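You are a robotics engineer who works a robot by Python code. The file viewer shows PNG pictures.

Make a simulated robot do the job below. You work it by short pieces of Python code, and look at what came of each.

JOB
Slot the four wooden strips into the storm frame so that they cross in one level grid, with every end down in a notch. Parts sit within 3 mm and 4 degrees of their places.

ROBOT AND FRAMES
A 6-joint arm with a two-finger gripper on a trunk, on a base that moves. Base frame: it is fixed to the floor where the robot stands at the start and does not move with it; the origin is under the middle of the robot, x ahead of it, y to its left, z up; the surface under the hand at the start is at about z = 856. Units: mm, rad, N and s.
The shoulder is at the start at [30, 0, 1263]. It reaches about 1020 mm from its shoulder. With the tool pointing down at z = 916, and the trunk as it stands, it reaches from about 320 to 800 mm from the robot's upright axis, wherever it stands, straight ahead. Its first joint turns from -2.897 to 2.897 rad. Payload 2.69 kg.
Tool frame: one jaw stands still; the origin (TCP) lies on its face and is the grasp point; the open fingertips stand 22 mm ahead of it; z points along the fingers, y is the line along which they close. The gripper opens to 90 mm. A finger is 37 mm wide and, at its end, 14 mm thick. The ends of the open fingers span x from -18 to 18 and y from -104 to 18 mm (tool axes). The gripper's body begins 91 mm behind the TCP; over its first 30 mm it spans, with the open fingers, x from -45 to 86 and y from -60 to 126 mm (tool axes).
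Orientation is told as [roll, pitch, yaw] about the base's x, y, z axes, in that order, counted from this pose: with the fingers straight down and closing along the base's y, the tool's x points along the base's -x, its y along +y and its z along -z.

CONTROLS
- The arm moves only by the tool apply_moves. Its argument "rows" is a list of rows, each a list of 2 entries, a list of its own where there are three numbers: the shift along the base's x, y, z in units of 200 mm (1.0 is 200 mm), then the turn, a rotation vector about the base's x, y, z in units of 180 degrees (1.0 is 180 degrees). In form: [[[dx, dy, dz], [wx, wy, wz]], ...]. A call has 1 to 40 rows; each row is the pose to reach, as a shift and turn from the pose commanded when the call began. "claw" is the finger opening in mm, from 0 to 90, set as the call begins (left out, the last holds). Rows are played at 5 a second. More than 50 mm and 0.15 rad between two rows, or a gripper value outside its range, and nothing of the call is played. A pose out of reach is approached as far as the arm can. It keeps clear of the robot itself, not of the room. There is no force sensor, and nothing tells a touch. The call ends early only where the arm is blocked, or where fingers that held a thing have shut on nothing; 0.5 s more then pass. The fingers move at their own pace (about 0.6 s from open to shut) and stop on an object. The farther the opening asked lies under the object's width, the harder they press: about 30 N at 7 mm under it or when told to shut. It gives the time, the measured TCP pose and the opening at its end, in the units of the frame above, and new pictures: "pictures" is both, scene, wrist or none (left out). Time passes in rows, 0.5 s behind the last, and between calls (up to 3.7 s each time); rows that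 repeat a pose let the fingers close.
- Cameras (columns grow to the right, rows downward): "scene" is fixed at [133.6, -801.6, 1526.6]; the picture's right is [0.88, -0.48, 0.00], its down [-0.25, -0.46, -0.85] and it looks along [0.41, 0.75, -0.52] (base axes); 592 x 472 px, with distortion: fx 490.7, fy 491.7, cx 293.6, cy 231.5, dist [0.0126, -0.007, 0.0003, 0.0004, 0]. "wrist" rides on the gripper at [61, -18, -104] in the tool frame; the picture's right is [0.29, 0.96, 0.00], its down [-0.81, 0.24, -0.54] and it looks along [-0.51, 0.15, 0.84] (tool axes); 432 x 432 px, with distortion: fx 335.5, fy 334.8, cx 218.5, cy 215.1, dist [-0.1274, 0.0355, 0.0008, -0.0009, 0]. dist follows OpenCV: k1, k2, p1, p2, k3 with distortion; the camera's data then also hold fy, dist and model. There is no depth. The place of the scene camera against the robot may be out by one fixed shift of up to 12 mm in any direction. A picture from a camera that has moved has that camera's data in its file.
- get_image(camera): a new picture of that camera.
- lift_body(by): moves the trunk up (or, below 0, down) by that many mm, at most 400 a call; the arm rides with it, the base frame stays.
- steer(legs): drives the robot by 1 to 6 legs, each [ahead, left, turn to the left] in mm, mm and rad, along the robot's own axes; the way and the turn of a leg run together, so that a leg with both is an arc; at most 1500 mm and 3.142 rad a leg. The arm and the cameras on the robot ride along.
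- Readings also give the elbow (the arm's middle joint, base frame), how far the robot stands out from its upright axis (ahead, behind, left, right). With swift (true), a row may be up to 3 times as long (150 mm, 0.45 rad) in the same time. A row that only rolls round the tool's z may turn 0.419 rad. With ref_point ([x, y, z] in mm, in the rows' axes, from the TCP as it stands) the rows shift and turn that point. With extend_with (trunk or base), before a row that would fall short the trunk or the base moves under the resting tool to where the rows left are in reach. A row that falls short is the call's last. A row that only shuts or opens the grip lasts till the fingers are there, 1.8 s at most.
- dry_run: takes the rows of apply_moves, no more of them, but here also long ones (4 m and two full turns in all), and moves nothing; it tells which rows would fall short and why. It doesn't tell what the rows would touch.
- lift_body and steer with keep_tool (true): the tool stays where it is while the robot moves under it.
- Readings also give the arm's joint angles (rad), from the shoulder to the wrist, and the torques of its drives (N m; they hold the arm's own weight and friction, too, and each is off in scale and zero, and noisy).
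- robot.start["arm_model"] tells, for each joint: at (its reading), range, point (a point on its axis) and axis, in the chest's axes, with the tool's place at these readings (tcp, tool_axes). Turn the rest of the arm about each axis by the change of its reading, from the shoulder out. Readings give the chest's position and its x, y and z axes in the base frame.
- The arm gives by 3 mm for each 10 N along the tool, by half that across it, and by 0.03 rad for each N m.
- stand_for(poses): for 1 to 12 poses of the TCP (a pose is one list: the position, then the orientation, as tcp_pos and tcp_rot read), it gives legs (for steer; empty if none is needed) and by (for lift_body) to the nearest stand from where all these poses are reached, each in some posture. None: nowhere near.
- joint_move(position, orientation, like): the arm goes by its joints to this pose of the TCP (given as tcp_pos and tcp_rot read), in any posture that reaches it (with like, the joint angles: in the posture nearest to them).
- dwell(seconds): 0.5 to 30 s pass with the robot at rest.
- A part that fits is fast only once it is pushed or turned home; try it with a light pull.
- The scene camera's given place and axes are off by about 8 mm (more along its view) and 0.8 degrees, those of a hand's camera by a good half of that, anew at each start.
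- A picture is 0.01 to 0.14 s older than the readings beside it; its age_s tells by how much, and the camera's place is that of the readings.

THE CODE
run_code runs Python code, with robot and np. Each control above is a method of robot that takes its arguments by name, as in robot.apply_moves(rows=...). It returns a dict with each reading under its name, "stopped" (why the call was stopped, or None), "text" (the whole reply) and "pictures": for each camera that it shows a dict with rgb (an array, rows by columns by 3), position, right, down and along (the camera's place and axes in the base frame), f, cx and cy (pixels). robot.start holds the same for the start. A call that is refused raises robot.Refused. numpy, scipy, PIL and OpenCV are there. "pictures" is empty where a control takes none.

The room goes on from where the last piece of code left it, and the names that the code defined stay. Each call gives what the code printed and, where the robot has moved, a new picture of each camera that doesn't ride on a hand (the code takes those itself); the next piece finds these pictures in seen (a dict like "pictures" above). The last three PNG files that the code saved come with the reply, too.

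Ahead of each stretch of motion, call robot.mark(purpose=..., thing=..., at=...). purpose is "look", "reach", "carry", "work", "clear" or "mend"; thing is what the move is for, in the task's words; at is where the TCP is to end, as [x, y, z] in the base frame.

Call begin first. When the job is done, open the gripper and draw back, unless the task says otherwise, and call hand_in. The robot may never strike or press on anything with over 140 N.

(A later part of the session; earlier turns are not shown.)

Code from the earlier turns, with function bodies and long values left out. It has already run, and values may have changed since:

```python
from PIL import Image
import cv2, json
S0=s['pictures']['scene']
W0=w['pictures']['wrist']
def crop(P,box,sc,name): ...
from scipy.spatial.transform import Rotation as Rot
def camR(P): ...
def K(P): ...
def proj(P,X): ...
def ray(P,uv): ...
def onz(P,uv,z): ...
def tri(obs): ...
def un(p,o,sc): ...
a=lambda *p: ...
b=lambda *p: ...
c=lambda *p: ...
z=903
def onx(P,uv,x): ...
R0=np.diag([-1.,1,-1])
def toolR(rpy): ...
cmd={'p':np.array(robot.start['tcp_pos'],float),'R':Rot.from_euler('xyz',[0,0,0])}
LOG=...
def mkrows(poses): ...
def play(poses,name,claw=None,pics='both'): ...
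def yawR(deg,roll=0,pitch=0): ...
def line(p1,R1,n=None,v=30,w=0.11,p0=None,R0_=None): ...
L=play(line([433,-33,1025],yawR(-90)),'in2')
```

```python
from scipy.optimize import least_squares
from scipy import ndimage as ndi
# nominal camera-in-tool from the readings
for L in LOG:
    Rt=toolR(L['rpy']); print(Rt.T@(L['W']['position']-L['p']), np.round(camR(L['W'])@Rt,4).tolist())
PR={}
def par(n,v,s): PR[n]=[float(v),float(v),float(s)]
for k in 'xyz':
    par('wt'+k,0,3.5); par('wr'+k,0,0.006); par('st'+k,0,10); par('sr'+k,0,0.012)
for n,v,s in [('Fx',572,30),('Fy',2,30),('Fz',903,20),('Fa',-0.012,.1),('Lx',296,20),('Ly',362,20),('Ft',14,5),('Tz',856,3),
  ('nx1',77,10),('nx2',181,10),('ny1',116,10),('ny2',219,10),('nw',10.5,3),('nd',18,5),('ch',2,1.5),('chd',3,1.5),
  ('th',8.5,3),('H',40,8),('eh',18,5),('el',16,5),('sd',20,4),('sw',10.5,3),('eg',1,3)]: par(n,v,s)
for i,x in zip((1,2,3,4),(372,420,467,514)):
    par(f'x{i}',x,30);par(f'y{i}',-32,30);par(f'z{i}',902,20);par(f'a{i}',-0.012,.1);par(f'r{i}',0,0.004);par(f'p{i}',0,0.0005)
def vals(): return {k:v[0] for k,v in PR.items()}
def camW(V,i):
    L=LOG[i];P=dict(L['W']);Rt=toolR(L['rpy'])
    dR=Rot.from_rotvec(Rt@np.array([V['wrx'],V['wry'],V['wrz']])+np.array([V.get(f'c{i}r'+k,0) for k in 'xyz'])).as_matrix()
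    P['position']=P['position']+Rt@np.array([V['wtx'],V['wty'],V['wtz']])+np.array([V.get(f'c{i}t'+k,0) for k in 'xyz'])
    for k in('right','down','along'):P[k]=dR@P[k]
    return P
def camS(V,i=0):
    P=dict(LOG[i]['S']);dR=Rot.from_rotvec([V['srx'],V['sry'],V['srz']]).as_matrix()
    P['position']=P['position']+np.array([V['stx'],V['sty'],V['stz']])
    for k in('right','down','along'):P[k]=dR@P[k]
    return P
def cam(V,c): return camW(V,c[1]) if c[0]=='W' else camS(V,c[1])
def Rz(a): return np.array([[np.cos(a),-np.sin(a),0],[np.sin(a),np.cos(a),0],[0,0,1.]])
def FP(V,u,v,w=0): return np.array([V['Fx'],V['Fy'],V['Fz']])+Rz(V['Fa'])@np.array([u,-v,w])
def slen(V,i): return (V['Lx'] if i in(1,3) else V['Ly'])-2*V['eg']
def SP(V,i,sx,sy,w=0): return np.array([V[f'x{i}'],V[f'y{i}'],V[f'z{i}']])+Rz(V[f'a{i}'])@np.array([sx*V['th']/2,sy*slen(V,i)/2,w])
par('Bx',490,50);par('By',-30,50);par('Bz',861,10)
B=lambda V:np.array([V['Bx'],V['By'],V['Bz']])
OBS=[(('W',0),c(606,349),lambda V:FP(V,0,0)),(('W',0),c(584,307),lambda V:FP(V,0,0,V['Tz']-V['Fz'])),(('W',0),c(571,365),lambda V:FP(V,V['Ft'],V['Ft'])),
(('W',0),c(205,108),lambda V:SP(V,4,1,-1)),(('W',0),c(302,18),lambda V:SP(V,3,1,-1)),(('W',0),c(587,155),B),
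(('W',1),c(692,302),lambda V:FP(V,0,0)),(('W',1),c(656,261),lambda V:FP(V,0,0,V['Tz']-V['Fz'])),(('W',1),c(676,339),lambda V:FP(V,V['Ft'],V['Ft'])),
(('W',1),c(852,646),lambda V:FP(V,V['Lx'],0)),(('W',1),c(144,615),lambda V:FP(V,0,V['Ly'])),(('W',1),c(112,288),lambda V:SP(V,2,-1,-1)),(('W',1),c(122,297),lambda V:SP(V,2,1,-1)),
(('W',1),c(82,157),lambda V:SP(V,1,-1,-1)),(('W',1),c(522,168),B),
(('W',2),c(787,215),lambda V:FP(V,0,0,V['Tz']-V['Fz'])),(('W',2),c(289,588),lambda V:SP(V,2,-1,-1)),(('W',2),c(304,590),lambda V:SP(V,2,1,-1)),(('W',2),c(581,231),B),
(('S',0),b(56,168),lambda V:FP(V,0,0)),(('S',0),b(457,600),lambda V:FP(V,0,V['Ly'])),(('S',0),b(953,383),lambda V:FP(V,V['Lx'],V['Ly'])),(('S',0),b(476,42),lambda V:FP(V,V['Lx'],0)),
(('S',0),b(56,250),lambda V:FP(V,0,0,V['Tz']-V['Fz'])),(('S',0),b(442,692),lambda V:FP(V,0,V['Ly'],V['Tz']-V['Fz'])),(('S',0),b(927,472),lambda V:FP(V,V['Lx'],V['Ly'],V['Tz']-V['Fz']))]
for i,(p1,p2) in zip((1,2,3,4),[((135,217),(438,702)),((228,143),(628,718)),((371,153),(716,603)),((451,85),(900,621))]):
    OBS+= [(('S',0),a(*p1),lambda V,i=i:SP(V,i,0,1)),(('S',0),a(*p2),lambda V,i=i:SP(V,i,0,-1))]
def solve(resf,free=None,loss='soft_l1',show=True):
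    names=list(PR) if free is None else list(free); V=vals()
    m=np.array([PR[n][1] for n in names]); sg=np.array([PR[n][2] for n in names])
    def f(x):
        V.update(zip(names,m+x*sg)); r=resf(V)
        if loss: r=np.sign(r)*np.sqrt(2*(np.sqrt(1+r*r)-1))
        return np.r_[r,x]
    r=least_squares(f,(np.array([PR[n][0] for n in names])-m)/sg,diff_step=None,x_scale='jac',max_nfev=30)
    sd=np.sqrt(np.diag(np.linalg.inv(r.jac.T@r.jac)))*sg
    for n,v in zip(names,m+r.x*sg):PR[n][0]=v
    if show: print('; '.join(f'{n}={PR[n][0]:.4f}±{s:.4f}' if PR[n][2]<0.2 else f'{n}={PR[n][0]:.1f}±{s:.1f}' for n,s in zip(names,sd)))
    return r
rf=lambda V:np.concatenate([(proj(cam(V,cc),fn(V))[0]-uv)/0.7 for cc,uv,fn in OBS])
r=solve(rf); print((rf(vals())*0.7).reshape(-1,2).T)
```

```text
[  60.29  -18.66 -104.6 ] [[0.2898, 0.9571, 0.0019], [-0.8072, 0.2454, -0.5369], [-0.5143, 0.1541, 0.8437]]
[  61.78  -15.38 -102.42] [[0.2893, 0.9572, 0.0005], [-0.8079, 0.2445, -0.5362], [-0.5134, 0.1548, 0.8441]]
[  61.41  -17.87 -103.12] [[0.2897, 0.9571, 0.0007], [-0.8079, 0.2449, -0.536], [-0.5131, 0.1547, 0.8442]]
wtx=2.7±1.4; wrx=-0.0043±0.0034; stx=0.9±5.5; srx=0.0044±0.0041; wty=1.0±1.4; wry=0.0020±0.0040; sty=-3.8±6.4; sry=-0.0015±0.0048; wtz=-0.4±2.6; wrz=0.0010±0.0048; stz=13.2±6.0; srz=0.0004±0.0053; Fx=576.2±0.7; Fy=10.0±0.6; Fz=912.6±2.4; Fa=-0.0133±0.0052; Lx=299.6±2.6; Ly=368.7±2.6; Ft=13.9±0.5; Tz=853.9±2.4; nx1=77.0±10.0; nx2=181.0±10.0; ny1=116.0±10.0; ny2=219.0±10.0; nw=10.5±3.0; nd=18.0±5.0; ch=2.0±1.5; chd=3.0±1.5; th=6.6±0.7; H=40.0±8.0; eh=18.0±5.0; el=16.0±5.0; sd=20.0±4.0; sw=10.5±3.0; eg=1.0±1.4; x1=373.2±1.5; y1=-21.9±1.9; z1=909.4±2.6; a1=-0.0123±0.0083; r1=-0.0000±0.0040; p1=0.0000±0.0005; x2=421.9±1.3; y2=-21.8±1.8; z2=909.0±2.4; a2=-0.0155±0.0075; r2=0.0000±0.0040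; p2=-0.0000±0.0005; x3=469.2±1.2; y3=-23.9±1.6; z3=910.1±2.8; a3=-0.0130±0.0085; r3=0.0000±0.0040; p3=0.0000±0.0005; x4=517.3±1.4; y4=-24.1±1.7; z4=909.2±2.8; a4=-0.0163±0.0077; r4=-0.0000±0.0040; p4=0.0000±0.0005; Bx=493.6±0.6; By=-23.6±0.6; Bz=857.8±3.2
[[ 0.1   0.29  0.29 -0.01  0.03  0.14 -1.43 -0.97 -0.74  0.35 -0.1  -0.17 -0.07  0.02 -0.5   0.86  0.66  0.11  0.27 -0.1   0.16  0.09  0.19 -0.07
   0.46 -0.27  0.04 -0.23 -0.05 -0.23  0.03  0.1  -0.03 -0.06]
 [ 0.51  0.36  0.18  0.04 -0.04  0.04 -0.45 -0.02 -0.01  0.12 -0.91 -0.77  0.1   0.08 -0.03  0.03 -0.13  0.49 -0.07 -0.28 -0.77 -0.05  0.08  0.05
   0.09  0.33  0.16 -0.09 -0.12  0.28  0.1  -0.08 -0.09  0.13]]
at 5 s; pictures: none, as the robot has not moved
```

```python
from PIL import ImageDraw
def slotprof(cn,w,d,ch,chd,top,sgn):
    # going in +s; sgn=-1: cut downward from top
    return [(cn-w/2-ch,top),(cn-w/2,top+sgn*chd),(cn-w/2,top+sgn*d),(cn+w/2,top+sgn*d),(cn+w/2,top+sgn*chd),(cn+w/2+ch,top)]
def slots(V,i):
    Lx,Ly=V['Lx'],V['Ly']
    return {1:[(Lx/2-V['nx2'],'d'),(Lx/2-V['nx1'],'d')],2:[(V['ny1']-Ly/2,'u'),(V['ny2']-Ly/2,'u')],
            3:[(V['nx1']-Lx/2,'d'),(V['nx2']-Lx/2,'u')],4:[(Ly/2-V['ny2'],'u'),(Ly/2-V['ny1'],'d')]}[i]
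par('sch',2,1.5);par('schd',3,1.5)
def strip_local(V,i):
    h=slen(V,i)/2;H=V['H'];t=V['th']/2
    top=[(-h,0)];bot=[(-h,-V['eh']),(-h+V['el'],-V['eh']),(-h+V['el'],-H)]
    for s,k in slots(V,i):
        if k=='u': top+=slotprof(s,V['sw'],V['sd'],V['sch'],V['schd'],0,-1)
        else: bot+=slotprof(s,V['sw'],V['sd'],V['sch'],V['schd'],-H,1)
    top+=[(h,0)];bot+=[(h-V['el'],-H),(h-V['el'],-V['eh']),(h,-V['eh'])]
    pr=np.array(top+bot[::-1]);n=len(pr)
    A=np.c_[np.full(n,-t),pr];Bq=np.c_[np.full(n,t),pr]
    E=np.concatenate([np.stack([A,np.roll(A,-1,0)],1),np.stack([Bq,np.roll(Bq,-1,0)],1),np.stack([A,Bq],1)])
    return E,(A,Bq)
def faces_of(A,Bq):
    n=len(A);return [A,Bq]+[np.array([A[k],A[(k+1)%n],Bq[(k+1)%n],Bq[k]]) for k in range(n)]
def frame_local(V):
    Lx,Ly,t=V['Lx'],V['Ly'],V['Ft'];hb=V['Tz']-V['Fz'];E=[];PRS=[]
    for wall in range(4):
        Lw,ns=(Ly,(V['ny1'],V['ny2'])) if wall<2 else (Lx,(V['nx1'],V['nx2']))
        mid=sum([slotprof(s,V['nw'],V['nd'],V['ch'],V['chd'],0,-1) for s in ns],[])
        po=np.array([(0,hb),(0,0)]+mid+[(Lw,0),(Lw,hb)]);pi=np.array([(t,hb),(t,0)]+mid+[(Lw-t,0),(Lw-t,hb)])
        def m(p,d):
            n=len(p);f=lambda v:np.full(n,v)
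            return [np.c_[f(d),-p[:,0],p[:,1]],np.c_[f(Lx-d),-p[:,0],p[:,1]],np.c_[p[:,0],f(-d),p[:,1]],np.c_[p[:,0],f(d-Ly),p[:,1]]][wall]
        A,Bq=m(po,0),m(pi,t);PRS.append((A,Bq))
        E+=[np.stack([A,np.roll(A,-1,0)],1),np.stack([Bq[1:-2],Bq[2:-1]],1),np.stack([A[2:-2],Bq[2:-2]],1)]
    return np.concatenate(E),PRS
STATE={}   # picture index -> {strip: tag}; tag ''=rack, 'h'=held, 'f'=in frame, None=ignore
def tag_of(k,i): return STATE.get(k,{}).get(i,'')
def toolpose(V,k):
    P=camW(V,k);Rc=camR(P)
    Rct=RCT@Rot.from_rotvec([V['wrx'],V['wry'],V['wrz']]).as_matrix().T
    Rt=Rc.T@Rct
    return P['position']-Rt@(TCT+np.array([V['wtx'],V['wty'],V['wtz']])),Rt
def upd_ct():
    global RCT,TCT
    Ls=[L for L in LOG if L['W'] is not None]
    u,_,vt=np.linalg.svd(sum(camR(L['W'])@toolR(L['rpy']) for L in Ls));RCT=u@vt
    TCT=np.array([61.,-18,-104])
upd_ct()
def objpose(V,o,k):
    if o==0: return np.array([V['Fx'],V['Fy'],V['Fz']]),Rz(V['Fa'])
    g=tag_of(k,o);n=f'{o}{g}'
    p=np.array([V['x'+n],V['y'+n],V['z'+n]]);R=Rz(V['a'+n])@Rot.from_rotvec([V['p'+n],V['r'+n],0]).as_matrix()
    if g.startswith('h'):
        tp,Rt=toolpose(V,k);Rt=Rt@R0   # hand axes with z up
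        return tp+Rt@p,Rt@R
    return p,R
def objloc(V,o): return frame_local(V) if o==0 else strip_local(V,o)
def inpoly(q,poly):
    x,y=q[:,0,None],q[:,1,None];x1,y1=poly[:,0],poly[:,1];x2,y2=np.roll(x1,-1),np.roll(y1,-1)
    return (((y1>y)!=(y2>y))&(x<(x2-x1)*(y-y1)/(y2-y1+1e-12)+x1)).sum(1)%2==1
def visible(X,C,faces):
    vis=np.ones(len(X),bool);D=C-X;dl=np.linalg.norm(D,axis=1);D=D/dl[:,None]
    for F in faces:
        n=np.cross(F-F[0],np.roll(F,-1,0)-F[0]).sum(0);nn=np.linalg.norm(n)
        if nn<1e-9:continue
        n/=nn;t=((F[0]-X)@n)/(D@n+1e-12);m=(t>0.3)&(t<dl)&vis
        if not m.any():continue
        ax=[j for j in range(3) if j!=np.argmax(abs(n))]
        hit=inpoly((X[m]+D[m]*t[m,None])[:,ax],F[:,ax]);idx=np.where(m)[0];vis[idx[hit]]=False
    return vis
FIX=np.array([(447,310),(505,315),(543,468),(622,494),(648,600),(690,680),(750,864),(390,864),(392,600),(404,430)])/2
MOV28=np.array([(0,380),(90,325),(185,256),(275,254),(303,290),(283,430),(180,556),(150,553),(70,640),(0,725)])/2
MASKS={}
def mask_of(cc):
    if cc in MASKS: return MASKS[cc]
    if cc[0]=='S': return []
    op=LOG[cc[1]]['op']
    return [FIX]+([] if op>80 else [MOV28] if op>22 else [MOVC] if op<12 else [MOV28,MOVC])
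def samples(V,cc,step=3.0):
    P=cam(V,cc);k=cc[1];objs=[0]+[i for i in (1,2,3,4) if tag_of(k,i) is not None];faces=[];out=[]
    G={}
    for o in objs:
        E,prs=objloc(V,o);p,R=objpose(V,o,k);G[o]=E@R.T+p
        for A,Bq in (prs if o==0 else [prs]): faces+=faces_of(A@R.T+p,Bq@R.T+p)
    h,w=P['rgb'].shape[:2];Rc=camR(P)
    for o in objs:
        E=G[o];ei=[];tt=[]
        for j,(A,Bq) in enumerate(E):
            ua=(A-P['position']);ub=Bq-P['position']
            lp=np.arccos(np.clip(ua@ub/np.linalg.norm(ua)/np.linalg.norm(ub),-1,1))*P['f']
            if lp<3.5:continue
            n=max(1,int((lp-2)/(step if lp>40 else 1.5)));m=min(.45,1.6/lp)
            ei+=[j]*n;tt+=list(np.linspace(m,1-m,n) if n>1 else [.5])
        ei=np.array(ei);tt=np.array(tt);d=E[ei,1]-E[ei,0];X=E[ei,0]+d*tt[:,None]
        Xc=(X-P['position'])@Rc.T;ok=(Xc[:,2]>20)&(np.hypot(Xc[:,0],Xc[:,1])<1.1*Xc[:,2])
        uv=proj(P,X);ok&=(uv[:,0]>4)&(uv[:,0]<w-5)&(uv[:,1]>4)&(uv[:,1]<h-5)
        for M in mask_of(cc): ok&=~inpoly(uv,M)
        ok[ok]=visible(X[ok],P['position'],faces)
        if not ok.any():continue
        ei,tt,X,d,uv=ei[ok],tt[ok],X[ok],d[ok],uv[ok]
        tg=proj(P,X+0.05*d/np.linalg.norm(d,axis=1)[:,None])-uv;tg/=np.linalg.norm(tg,axis=1)[:,None]
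        out.append(dict(cc=cc,o=o,ei=ei,t=tt,uv=uv,n=np.c_[-tg[:,1],tg[:,0]]))
    return out
def measure(V,cc,win=2.5,thr=7,sep=3.0):
    S=samples(V,cc);img=np.asarray(cam(V,cc)['rgb'],float)
    sp=[ndi.spline_filter(ndi.gaussian_filter(img[...,k],0.5)) for k in range(3)]
    alluv=np.concatenate([s['uv'] for s in S]);alln=np.concatenate([s['n'] for s in S]);allid=np.concatenate([s['ei']+1000*s['o'] for s in S])
    offs=np.arange(-win-.5,win+.51,.125);out=[]
    for s in S:
        uv,n=s['uv'],s['n'];tg=np.c_[n[:,1],-n[:,0]]
        D=alluv[None]-uv[:,None];dn=abs((D*n[:,None]).sum(2));dt=abs((D*tg[:,None]).sum(2))
        near=((dn<sep)&(dt<2.0)&(abs(n@alln.T)>.8)&(allid[None]!=(s['ei']+1000*s['o'])[:,None])&(dn>0.02)).any(1)
        pts=uv[:,None]+offs[None,:,None]*n[:,None]
        pr=np.stack([sum(ndi.map_coordinates(sp[k],[(pts+q*tg[:,None])[...,1],(pts+q*tg[:,None])[...,0]],order=3,prefilter=False,mode='nearest') for q in(-.7,0,.7))/3 for k in range(3)],2)
        g=np.sqrt((((pr[:,8:]-pr[:,:-8])**2)*np.array([.35,.5,.15])).sum(2));o2=offs[4:-4]
        j=g.argmax(1);gm=g.max(1);ok=(j>0)&(j<len(o2)-1)&(gm>thr)&~near
        m=dict(cc=cc,o=s['o'],ei=s['ei'][ok],t=s['t'][ok],n=n[ok],uv=(uv+o2[j][:,None]*n)[ok])
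        if ok.sum():
            cnt=np.bincount(m['ei'])[m['ei']];m['w']=1/np.sqrt(1+cnt/6.)
            out.append(m)
    return out
def eres(V,M,raw=False):
    loc={};cams={};r=[]
    for m in M:
        o=m['o']
        if o not in loc: loc[o]=objloc(V,o)[0]
        if m['cc'] not in cams: cams[m['cc']]=cam(V,m['cc'])
        E=loc[o][m['ei']];X=E[:,0]+(E[:,1]-E[:,0])*m['t'][:,None];p,R=objpose(V,o,m['cc'][1])
        d=((proj(cams[m['cc']],X@R.T+p)-m['uv'])*m['n']).sum(1)
        if not raw:
            d=d/0.35;d=np.sign(d)*np.sqrt(2.25*np.log1p(d*d/2.25))*m['w']
        r.append(d)
    return np.concatenate(r)
def overlay(cc,name,box=None,sc=2,M=None):
    V=vals();P=cam(V,cc);im=Image.fromarray(np.asarray(P['rgb']).astype(np.uint8))
    box=box or (0,0,im.width,im.height);im=im.crop(box);im=im.resize((im.width*sc,im.height*sc),Image.BICUBIC);d=ImageDraw.Draw(im)
    for s in samples(V,cc,step=2):
        for u in (s['uv']-box[:2]+.5)*sc-.5: d.rectangle([u[0]-.5,u[1]-.5,u[0]+.5,u[1]+.5],fill=(0,255,0) if s['o']==0 else (0,255,255))
    im.save(name)
def addcam(i):
    for k in 'xyz':
        if f'c{i}t'+k not in PR: par(f'c{i}t'+k,0,0.7);par(f'c{i}r'+k,0,0.0015)
for i in range(3):addcam(i)
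CC=[('S',0),('W',0),('W',1),('W',2)]
import time;t0=time.time()
for it,win in enumerate((3,2.5,2,1.5)):
    M=sum([measure(vals(),cc,win) for cc in CC],[])
    solve(lambda V:np.r_[eres(V,M),rf(V)*.5],loss=None,show=it==3);e=eres(vals(),M,True);print(len(e),np.median(abs(e)),time.time()-t0)
overlay(('W',1),'a.png',sc=3);overlay(('W',2),'b.png',sc=3);overlay(('S',0),'c.png',(180,215,530,400),4)
```

```text
3354 0.10567196833858872 13.158313512802124
3922 0.10962950000405364 19.059795141220093
3934 0.12024267617275256 24.566959857940674
wtx=1.1±0.9; wrx=-0.0034±0.0011; stx=1.6±4.4; srx=0.0028±0.0008; wty=0.8±0.9; wry=0.0072±0.0010; sty=-1.7±5.0; sry=-0.0006±0.0009; wtz=-0.6±2.4; wrz=0.0000±0.0048; stz=13.4±3.9; srz=0.0000±0.0048; Fx=574.5±0.8; Fy=10.0±0.8; Fz=912.3±2.2; Fa=-0.0138±0.0048; Lx=300.7±1.8; Ly=369.1±2.2; Ft=13.9±0.1; Tz=853.7±2.3; nx1=79.6±0.5; nx2=184.7±1.1; ny1=115.7±0.7; ny2=221.5±1.3; nw=10.0±0.2; nd=20.3±0.2; ch=0.9±0.2; chd=3.0±1.5; th=7.9±0.1; H=49.2±0.4; eh=19.0±0.6; el=14.4±0.3; sd=25.4±0.3; sw=8.9±0.1; eg=1.0±0.2; x1=372.9±1.1; y1=-22.5±1.0; z1=909.3±2.2; a1=-0.0138±0.0049; r1=-0.0040±0.0020; p1=0.0000±0.0005; x2=421.0±0.9; y2=-22.8±0.8; z2=909.2±2.2; a2=-0.0133±0.0048; r2=0.0012±0.0022; p2=0.0001±0.0005; x3=468.9±0.8; y3=-25.2±0.8; z3=908.2±2.2; a3=-0.0139±0.0048; r3=0.0010±0.0020; p3=0.0000±0.0005; x4=516.7±0.7; y4=-24.2±0.7; z4=908.7±2.2; a4=-0.0137±0.0048; r4=-0.0002±0.0022; p4=0.0000±0.0005; Bx=492.7±1.3; By=-23.8±1.0; Bz=859.2±4.1; sch=2.4±0.1; schd=2.6±0.3; c0tx=-0.0±0.6; c0rx=0.0010±0.0011; c0ty=0.2±0.7; c0ry=0.0013±0.0011; c0tz=-0.7±0.5; c0rz=0.0002±0.0009; c1tx=-0.2±0.5; c1rx=-0.0000±0.0010; c1ty=-0.4±0.5; c1ry=0.0006±0.0010; c1tz=0.0±0.4; c1rz=-0.0001±0.0009; c2tx=0.3±0.6; c2rx=-0.0013±0.0011; c2ty=0.2±0.6; c2ry=0.0003±0.0011; c2tz=0.7±0.5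; c2rz=-0.0001±0.0009
3988 0.12008013357903868 31.041402578353882
at 5 s; pictures: a.png, b.png, c.png
```

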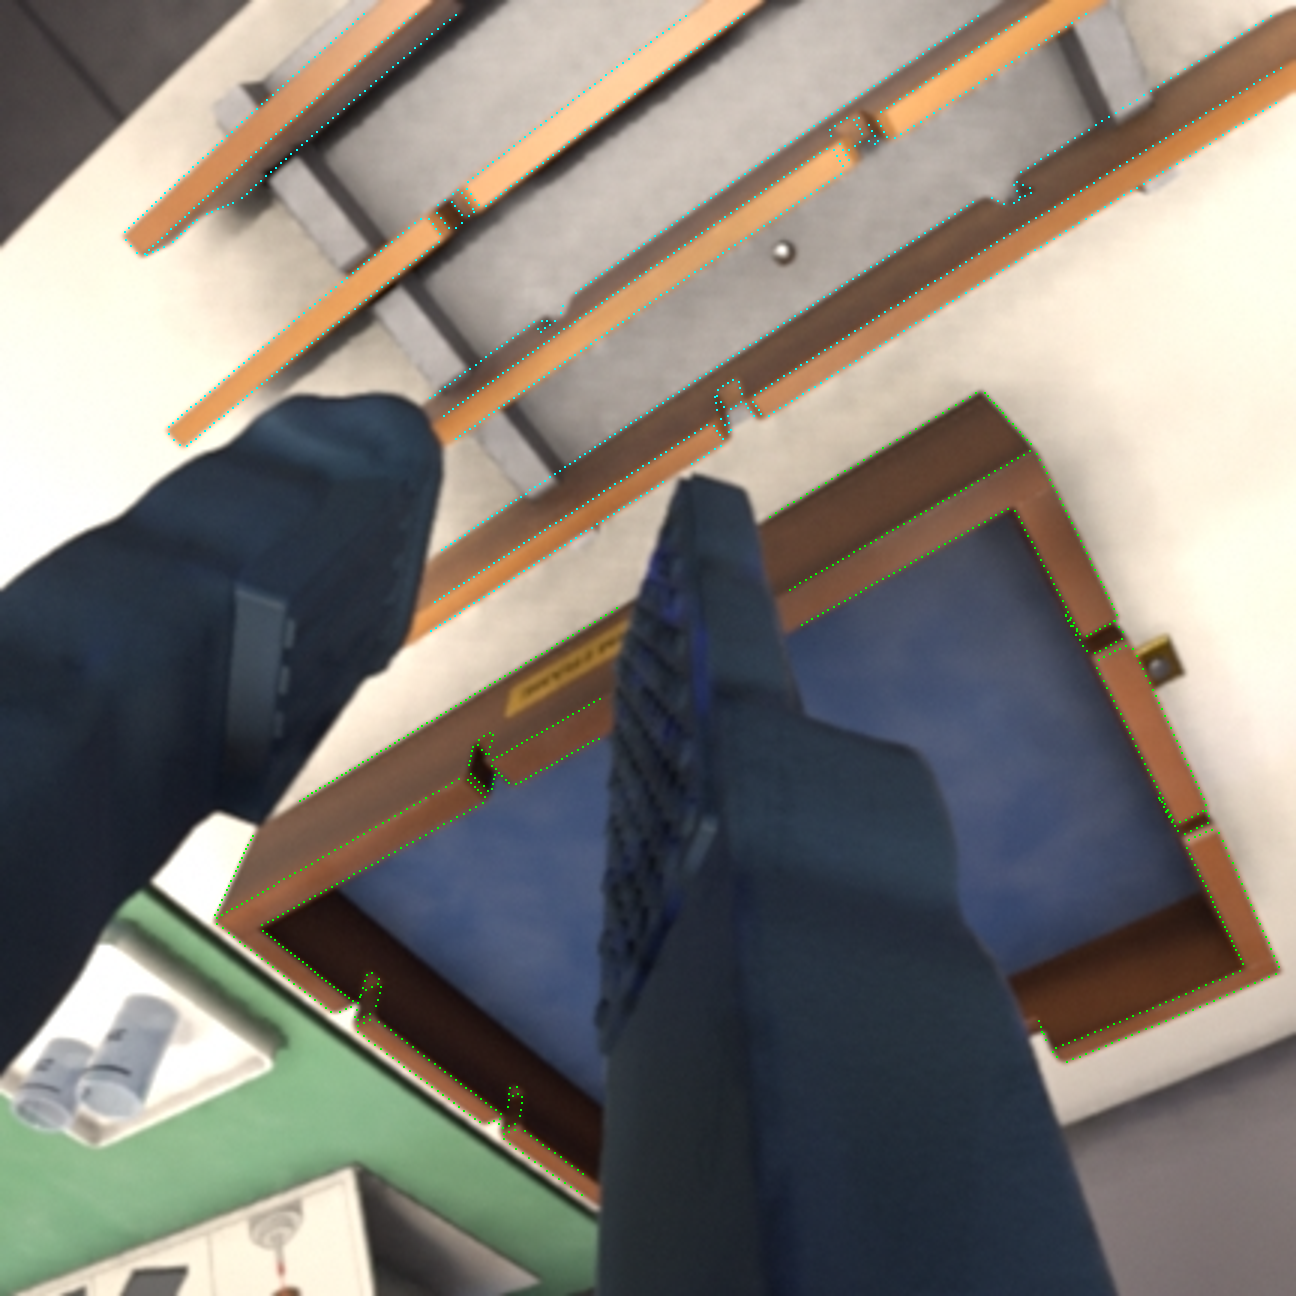

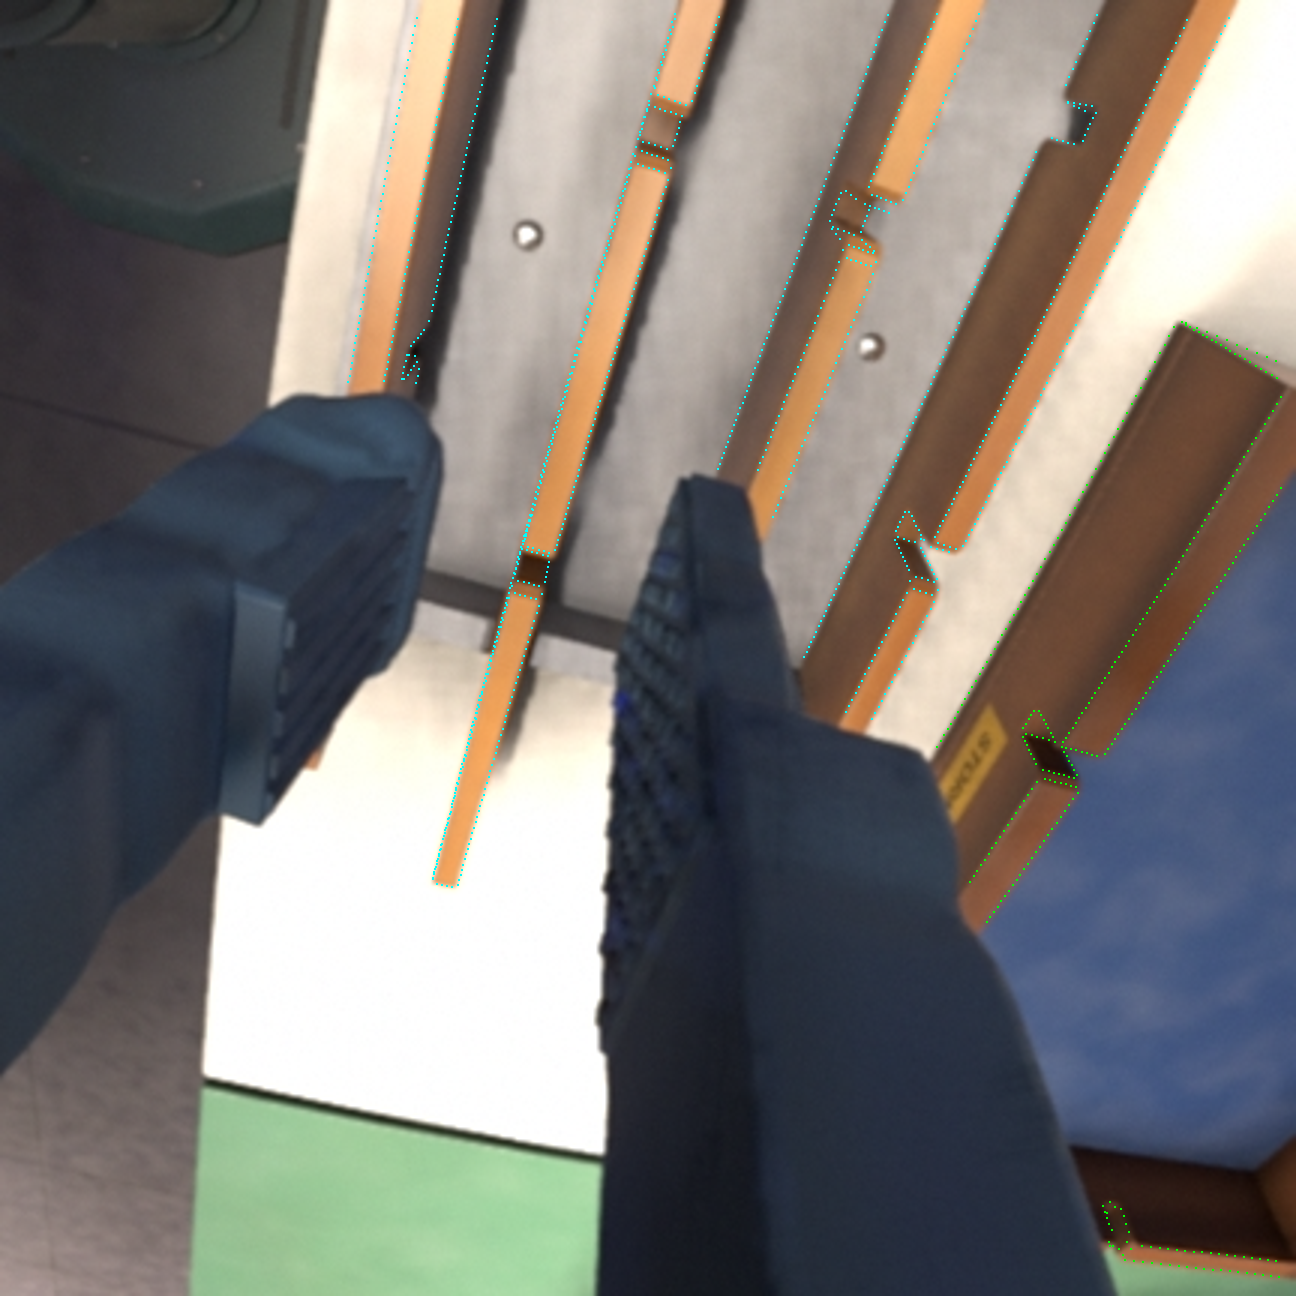

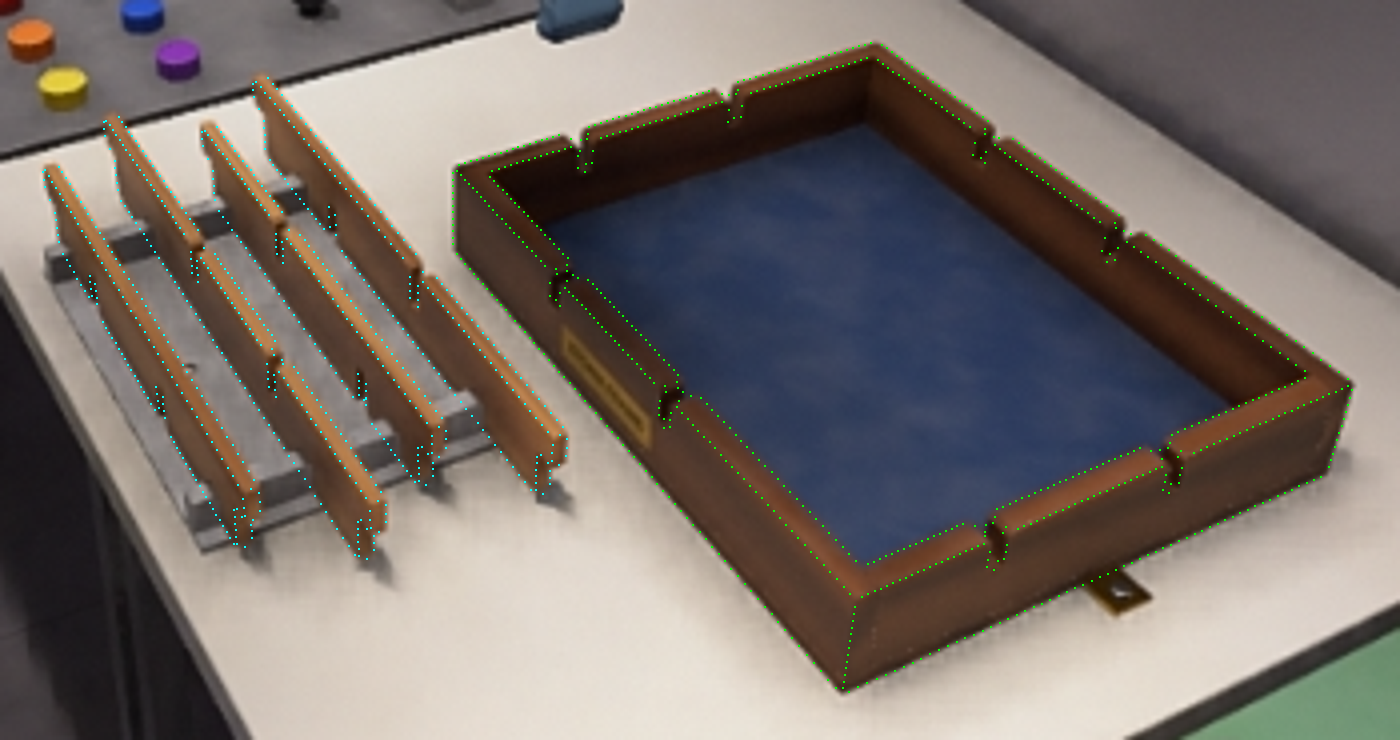

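```python
V=vals()
def intool(k,uv,ax,val):
    V=vals();P=camW(V,k);tp,Rt=toolpose(V,k);d=ray(P,uv)@Rt;o=Rt.T@(P['position']-tp)
    return o+d*((val-o[ax])/d[:,ax])[:,None]
print('fixed pad on y=0',intool(2,[c(453,320),c(468,550),c(401,698),c(410,440)],1,0))
for x in (12,15,18):
    print(x,'fixed',intool(2,[c(453,320),c(468,550),c(497,326)],0,x).tolist())
    print(x,'moving pad near',np.round(intool(2,[c(272,320),c(193,402),c(290,285),c(250,263),c(195,264)],0,x),1).tolist())
    print(x,'moving pad far',np.round(intool(2,[c(178,542),c(257,440)],0,-x),1).tolist())
for k in range(3):
    tp,Rt=toolpose(V,k);print(tp,LOG[k]['p'],LOG[k]['cp'],np.round(Rot.from_matrix(Rt@R0).as_euler('xyz'),4).tolist())
def drawtool(k,name,box,sc=8):
    V=vals();P=camS(V,k);tp,Rt=toolpose(V,k)
    im=Image.fromarray(np.asarray(P['rgb']).astype(np.uint8)).crop(box);im=im.resize((im.width*sc,im.height*sc),Image.BICUBIC);d=ImageDraw.Draw(im)
    for pl in ([(-18,0,0),(-18,0,22),(18,0,22),(18,0,0),(-18,0,0)],[(-18,0,22),(-18,14,22),(18,14,22),(18,0,22)],[(-18,-27,22),(-18,-41,22),(18,-41,22),(18,-27,22),(-18,-27,22)]):
        u=(proj(P,np.array(pl)@Rt.T+tp)-box[:2]+.5)*sc-.5;d.line([tuple(x) for x in u],fill=(0,255,0))
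    im.save(name)
drawtool(2,'a.png',(185,180,275,270),10);drawtool(0,'b.png',(260,140,350,230),10)
```

```text
fixed pad on y=0 [[ 16.85   0.    11.02]
 [ 17.1    0.   -51.67]
 [-10.17   0.   -51.18]
 [-13.06   0.    14.37]]
12 fixed [[12.0, 1.8460056702483918, 23.408803136030727], [12.000000000000007, 1.9506809764327642, -45.674210780012054], [12.0, 11.711799826427786, 26.98906482327577]]
12 moving pad near [[12.0, -31.0, 1.2], [12.0, -35.2, -29.2], [12.0, -31.1, 18.4], [12.0, -40.4, 24.2], [12.0, -49.0, 16.4]]
12 moving pad far [[-12.0, -34.7, -30.6], [-12.0, -29.5, -0.3]]
15 fixed [[15.0, 0.7046893065764017, 15.746208499716317], [15.0, 0.803098508340792, -49.20133741891236], [15.0, 9.979894348454277, 19.112147493282052]]
15 moving pad near [[15.0, -30.1, -5.2], [15.0, -34.1, -33.7], [15.0, -30.3, 11.1], [15.0, -39.0, 16.5], [15.0, -47.1, 9.2]]
15 moving pad far [[-15.0, -35.4, -27.6], [-15.0, -30.0, 3.9]]
18 fixed [[18.0, -0.43662705709558836, 8.083613863401894], [18.0, -0.3444839597511802, -52.72846405781267], [18.0, 8.247988870480768, 11.23523016328835]]
18 moving pad near [[18.0, -29.3, -11.5], [18.0, -33.0, -38.2], [18.0, -29.5, 3.7], [18.0, -37.6, 8.8], [18.0, -45.2, 1.9]]
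18 moving pad far [[-18.0, -36.1, -24.6], [-18.0, -30.5, 8.2]]
[ 521.91 -101.47 1122.5 ] [ 521.3 -101.1 1122.6] [ 521.3 -101.1 1122.6] [0.0014, 0.0025, -0.0006]
[ 470.27  -61.09 1096.08] [ 469.   -62.9 1097.7] [ 470.  -62. 1095.] [-0.0051, 0.0007, -0.9094]
[ 432.68  -32.27 1025.94] [ 432.3  -32.8 1026.1] [ 433.  -33. 1025.] [-0.0061, -0.0027, -1.57]
at 5 s; pictures: a.png, b.png
```

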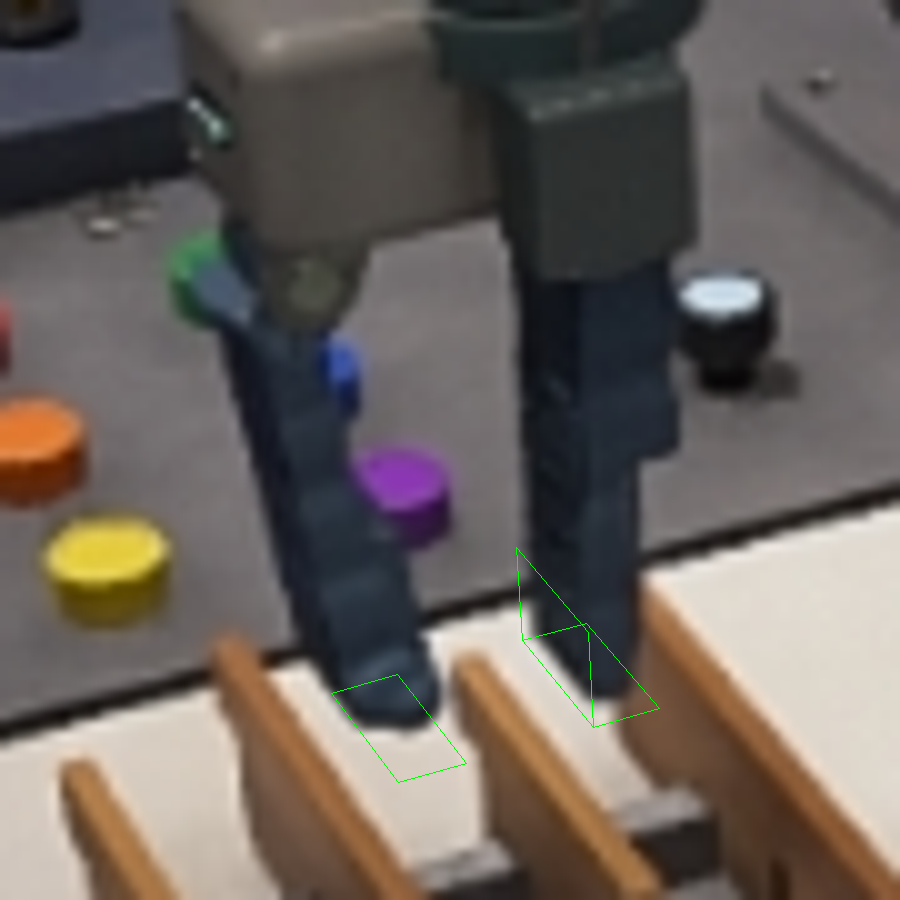

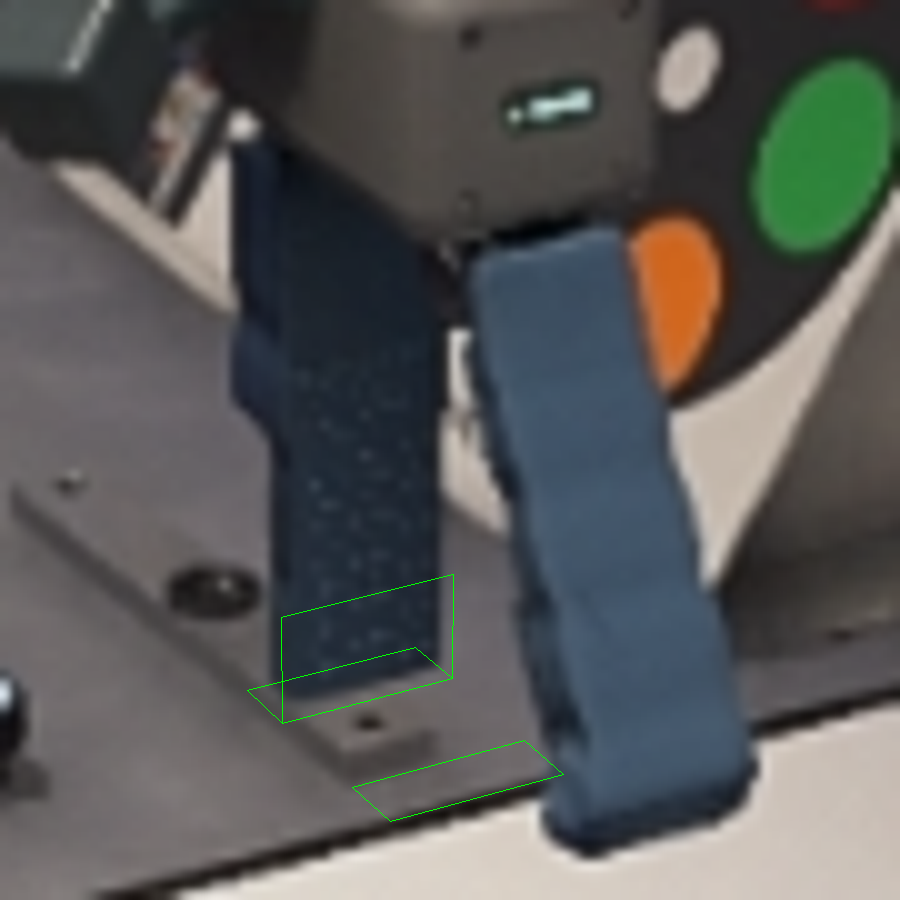

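```python
robot.mark(purpose='reach',thing='long wooden strip with both slots up',at=[425,-23,889])
Rg=yawR(-90.76)
P1=[([432.5,-31,1010],Rg),([431.5,-27.5,983],Rg),([430.5,-24.5,954],Rg),([430,-23.3,928],Rg),([429.3,-23.3,907],Rg),([428.5,-23.3,894],Rg),([427.5,-23.3,889],Rg)]
L=play([(np.array(p),R) for p,R in P1],'down2')
k=len(LOG)-1;addcam(k)
def camfree(k): return [f'c{k}{a}{b}' for a in 'tr' for b in 'xyz']
for win in (5,3,2):
    Mk=measure(vals(),('W',k),win);solve(lambda V:eres(V,Mk),camfree(k),loss=None,show=win==2)
V=vals();tp,Rt=toolpose(V,k);print(tp,np.round(Rot.from_matrix(Rt@R0).as_euler('xyz'),4).tolist(),np.median(abs(eres(V,Mk,True))))
p,R=objpose(V,2,k);print('strip in tool',Rt.T@(p-tp))
overlay(('W',k),'a.png',sc=2);crop(L['S'],(160,200,340,370),5,'b.png')
```

```text
3 down2 stopped None t 6.5 cmd [427.5 -23.3 889. ] [0.0, 0.0, -1.5841] got [426.7 -24.2 889.6] [0.0, 0.002, -1.582] op 27.4 
  tq [ -0.51 -26.87   0.81  -2.44   0.06  -0.24   0.07] q [0.06 0.85 0.   2.23 0.01 0.06 1.51] chest [3.7, -2.0, 1261.9] [-1.0, -1.2, -0.004]
c3tx=0.9±0.0; c3ty=-0.8±0.0; c3tz=-1.2±0.1; c3rx=-0.0028±0.0005; c3ry=0.0010±0.0004; c3rz=0.0006±0.0002
[427.92 -23.17 889.39] [-0.0031, -0.0025, -1.5836] 0.2548763524511831
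strip in tool [  0.29  -7.02 -19.77]
at 7 s; pictures: scene, a.png, b.png
```

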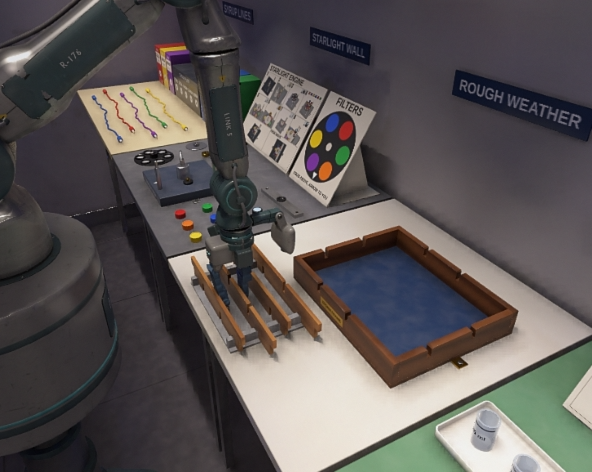

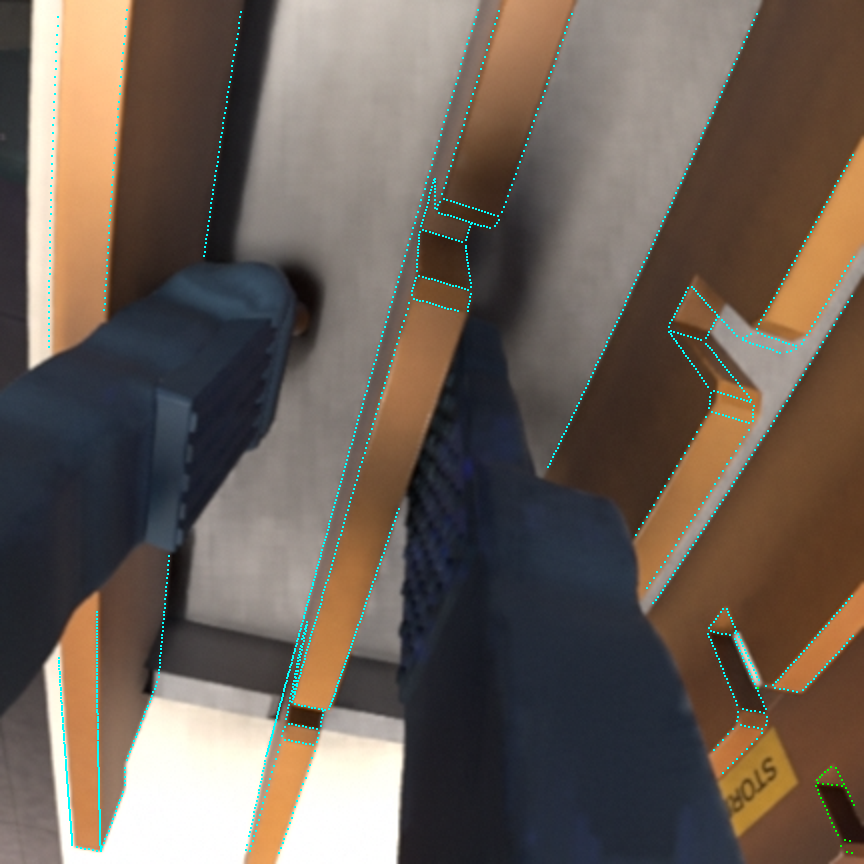

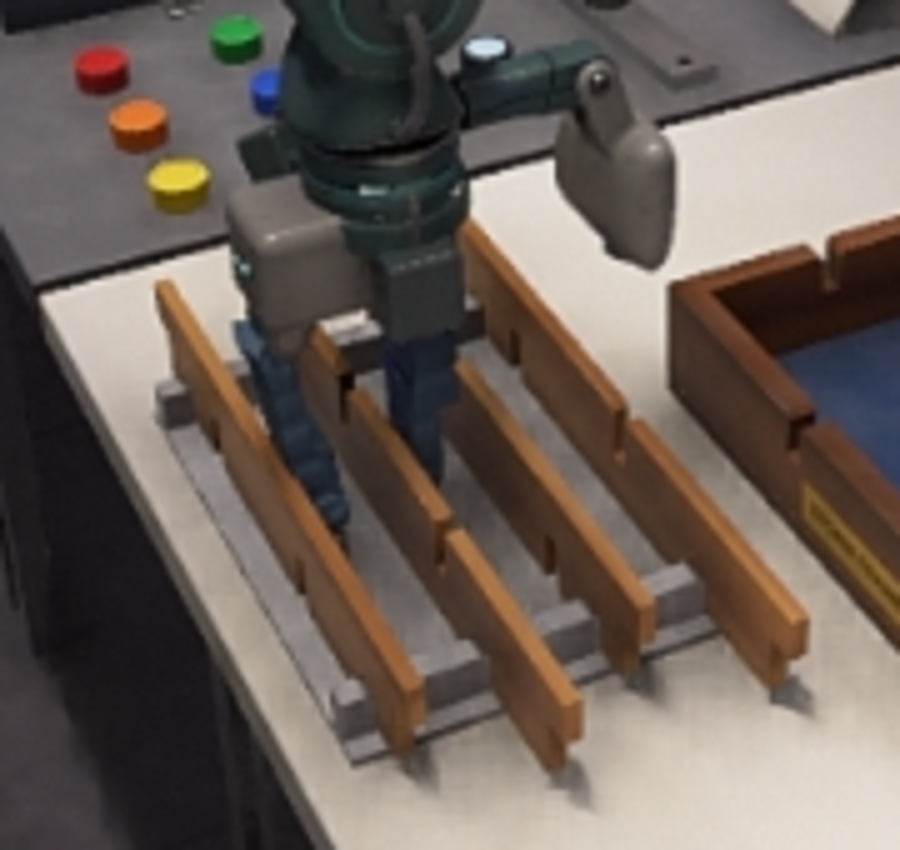

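```python
CC.append(('W',3))
def ties(V): return np.array([(V[f'z{i}']-V['z2'])/0.03 for i in (1,3,4)])
for i in (1,3,4): PR[f'z{i}'][0]=PR['z2'][0]
PR['y3'][0]+=0.8
for it,win in enumerate((4,3,2,1.5)):
    M=sum([measure(vals(),cc,win if cc==('W',3) else min(win,2)) for cc in CC],[])
    solve(lambda V:np.r_[eres(V,M),ties(V)],loss=None,show=it==3);e=eres(vals(),M,True);print(len(e),np.median(abs(e)))
overlay(('W',3),'a.png',sc=2)
V=vals();tp,Rt=toolpose(V,3);p,R=objpose(V,2,3);print(tp,'strip in tool',Rt.T@(p-tp))
gap=-(Rt.T@(p-tp))[1]-4
if 1<gap<4.5:
    pg=cmd['p']+np.array([-(gap-0.3),0,0])
    L=play([(pg,Rg)]*4,'grip2',claw=0)
    crop(L['W'],(0,0,432,432),2,'b.png')
```

```text
5021 0.11927020853804374
5105 0.12545015073875368
5104 0.12559461355593726
wtx=1.3±0.8; wrx=-0.0038±0.0009; stx=2.1±4.0; srx=0.0024±0.0008; wty=1.8±0.7; wry=0.0060±0.0009; sty=0.5±3.4; sry=-0.0013±0.0008; wtz=0.2±2.2; wrz=-0.0003±0.0048; stz=12.7±3.0; srz=-0.0002±0.0048; Fx=574.7±0.7; Fy=10.5±0.7; Fz=912.6±2.2; Fa=-0.0132±0.0048; Lx=300.6±1.1; Ly=368.4±1.3; Ft=13.8±0.1; Tz=854.1±2.2; nx1=79.7±0.3; nx2=185.4±0.7; ny1=115.5±0.4; ny2=221.1±0.8; nw=9.2±0.1; nd=20.3±0.2; ch=2.3±0.2; chd=2.5±0.2; th=7.9±0.0; H=49.5±0.2; eh=19.1±0.3; el=14.5±0.3; sd=25.6±0.1; sw=8.9±0.1; eg=0.8±0.2; x1=373.8±0.8; y1=-21.4±0.9; z1=909.0±2.2; a1=-0.0143±0.0048; r1=-0.0019±0.0014; p1=0.0000±0.0005; x2=421.7±0.7; y2=-22.2±0.8; z2=909.0±2.2; a2=-0.0133±0.0048; r2=0.0017±0.0013; p2=0.0000±0.0005; x3=469.4±0.6; y3=-23.0±0.7; z3=909.0±2.2; a3=-0.0135±0.0048; r3=-0.0032±0.0014; p3=-0.0001±0.0005; x4=517.2±0.6; y4=-23.3±0.6; z4=909.0±2.2; a4=-0.0134±0.0048; r4=-0.0049±0.0017; p4=0.0001±0.0005; Bx=490.0±50.0; By=-30.0±50.0; Bz=861.0±10.0; sch=2.4±0.0; schd=2.6±0.1; c0tx=0.0±0.6; c0rx=0.0001±0.0011; c0ty=0.4±0.6; c0ry=0.0002±0.0010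; c0tz=-0.8±0.5; c0rz=0.0001±0.0008; c1tx=-0.6±0.4; c1rx=0.0006±0.0009; c1ty=-0.6±0.4; c1ry=0.0003±0.0009; c1tz=0.2±0.4; c1rz=-0.0002±0.0008; c2tx=-0.1±0.5; c2rx=-0.0010±0.0010; c2ty=0.7±0.5; c2ry=0.0000±0.0009; c2tz=0.8±0.4; c2rz=0.0001±0.0008; c3tx=0.6±0.5; c3rx=0.0005±0.0009; c3ty=-0.5±0.5; c3ry=-0.0001±0.0009; c3tz=-0.3±0.6; c3rz=0.0000±0.0008
5142 0.12484599456541987
[427.67 -22.57 890.16] strip in tool [  0.33  -5.99 -18.87]
4 grip2 stopped None t 7.4 cmd [425.81 -23.3  889.  ] [0.0, 0.0, -1.5841] got [423.8 -23.6 889.7] [-0.002, 0.002, -1.582] op 8.0 
  tq [ -1.17 -26.56   1.    -2.42  -0.03  -0.26   0.13] q [0.06 0.85 0.   2.23 0.01 0.06 1.51] chest [3.5, -2.0, 1261.9] [-1.0, -1.2, -0.004]
at 7 s; pictures: scene, a.png, b.png
```

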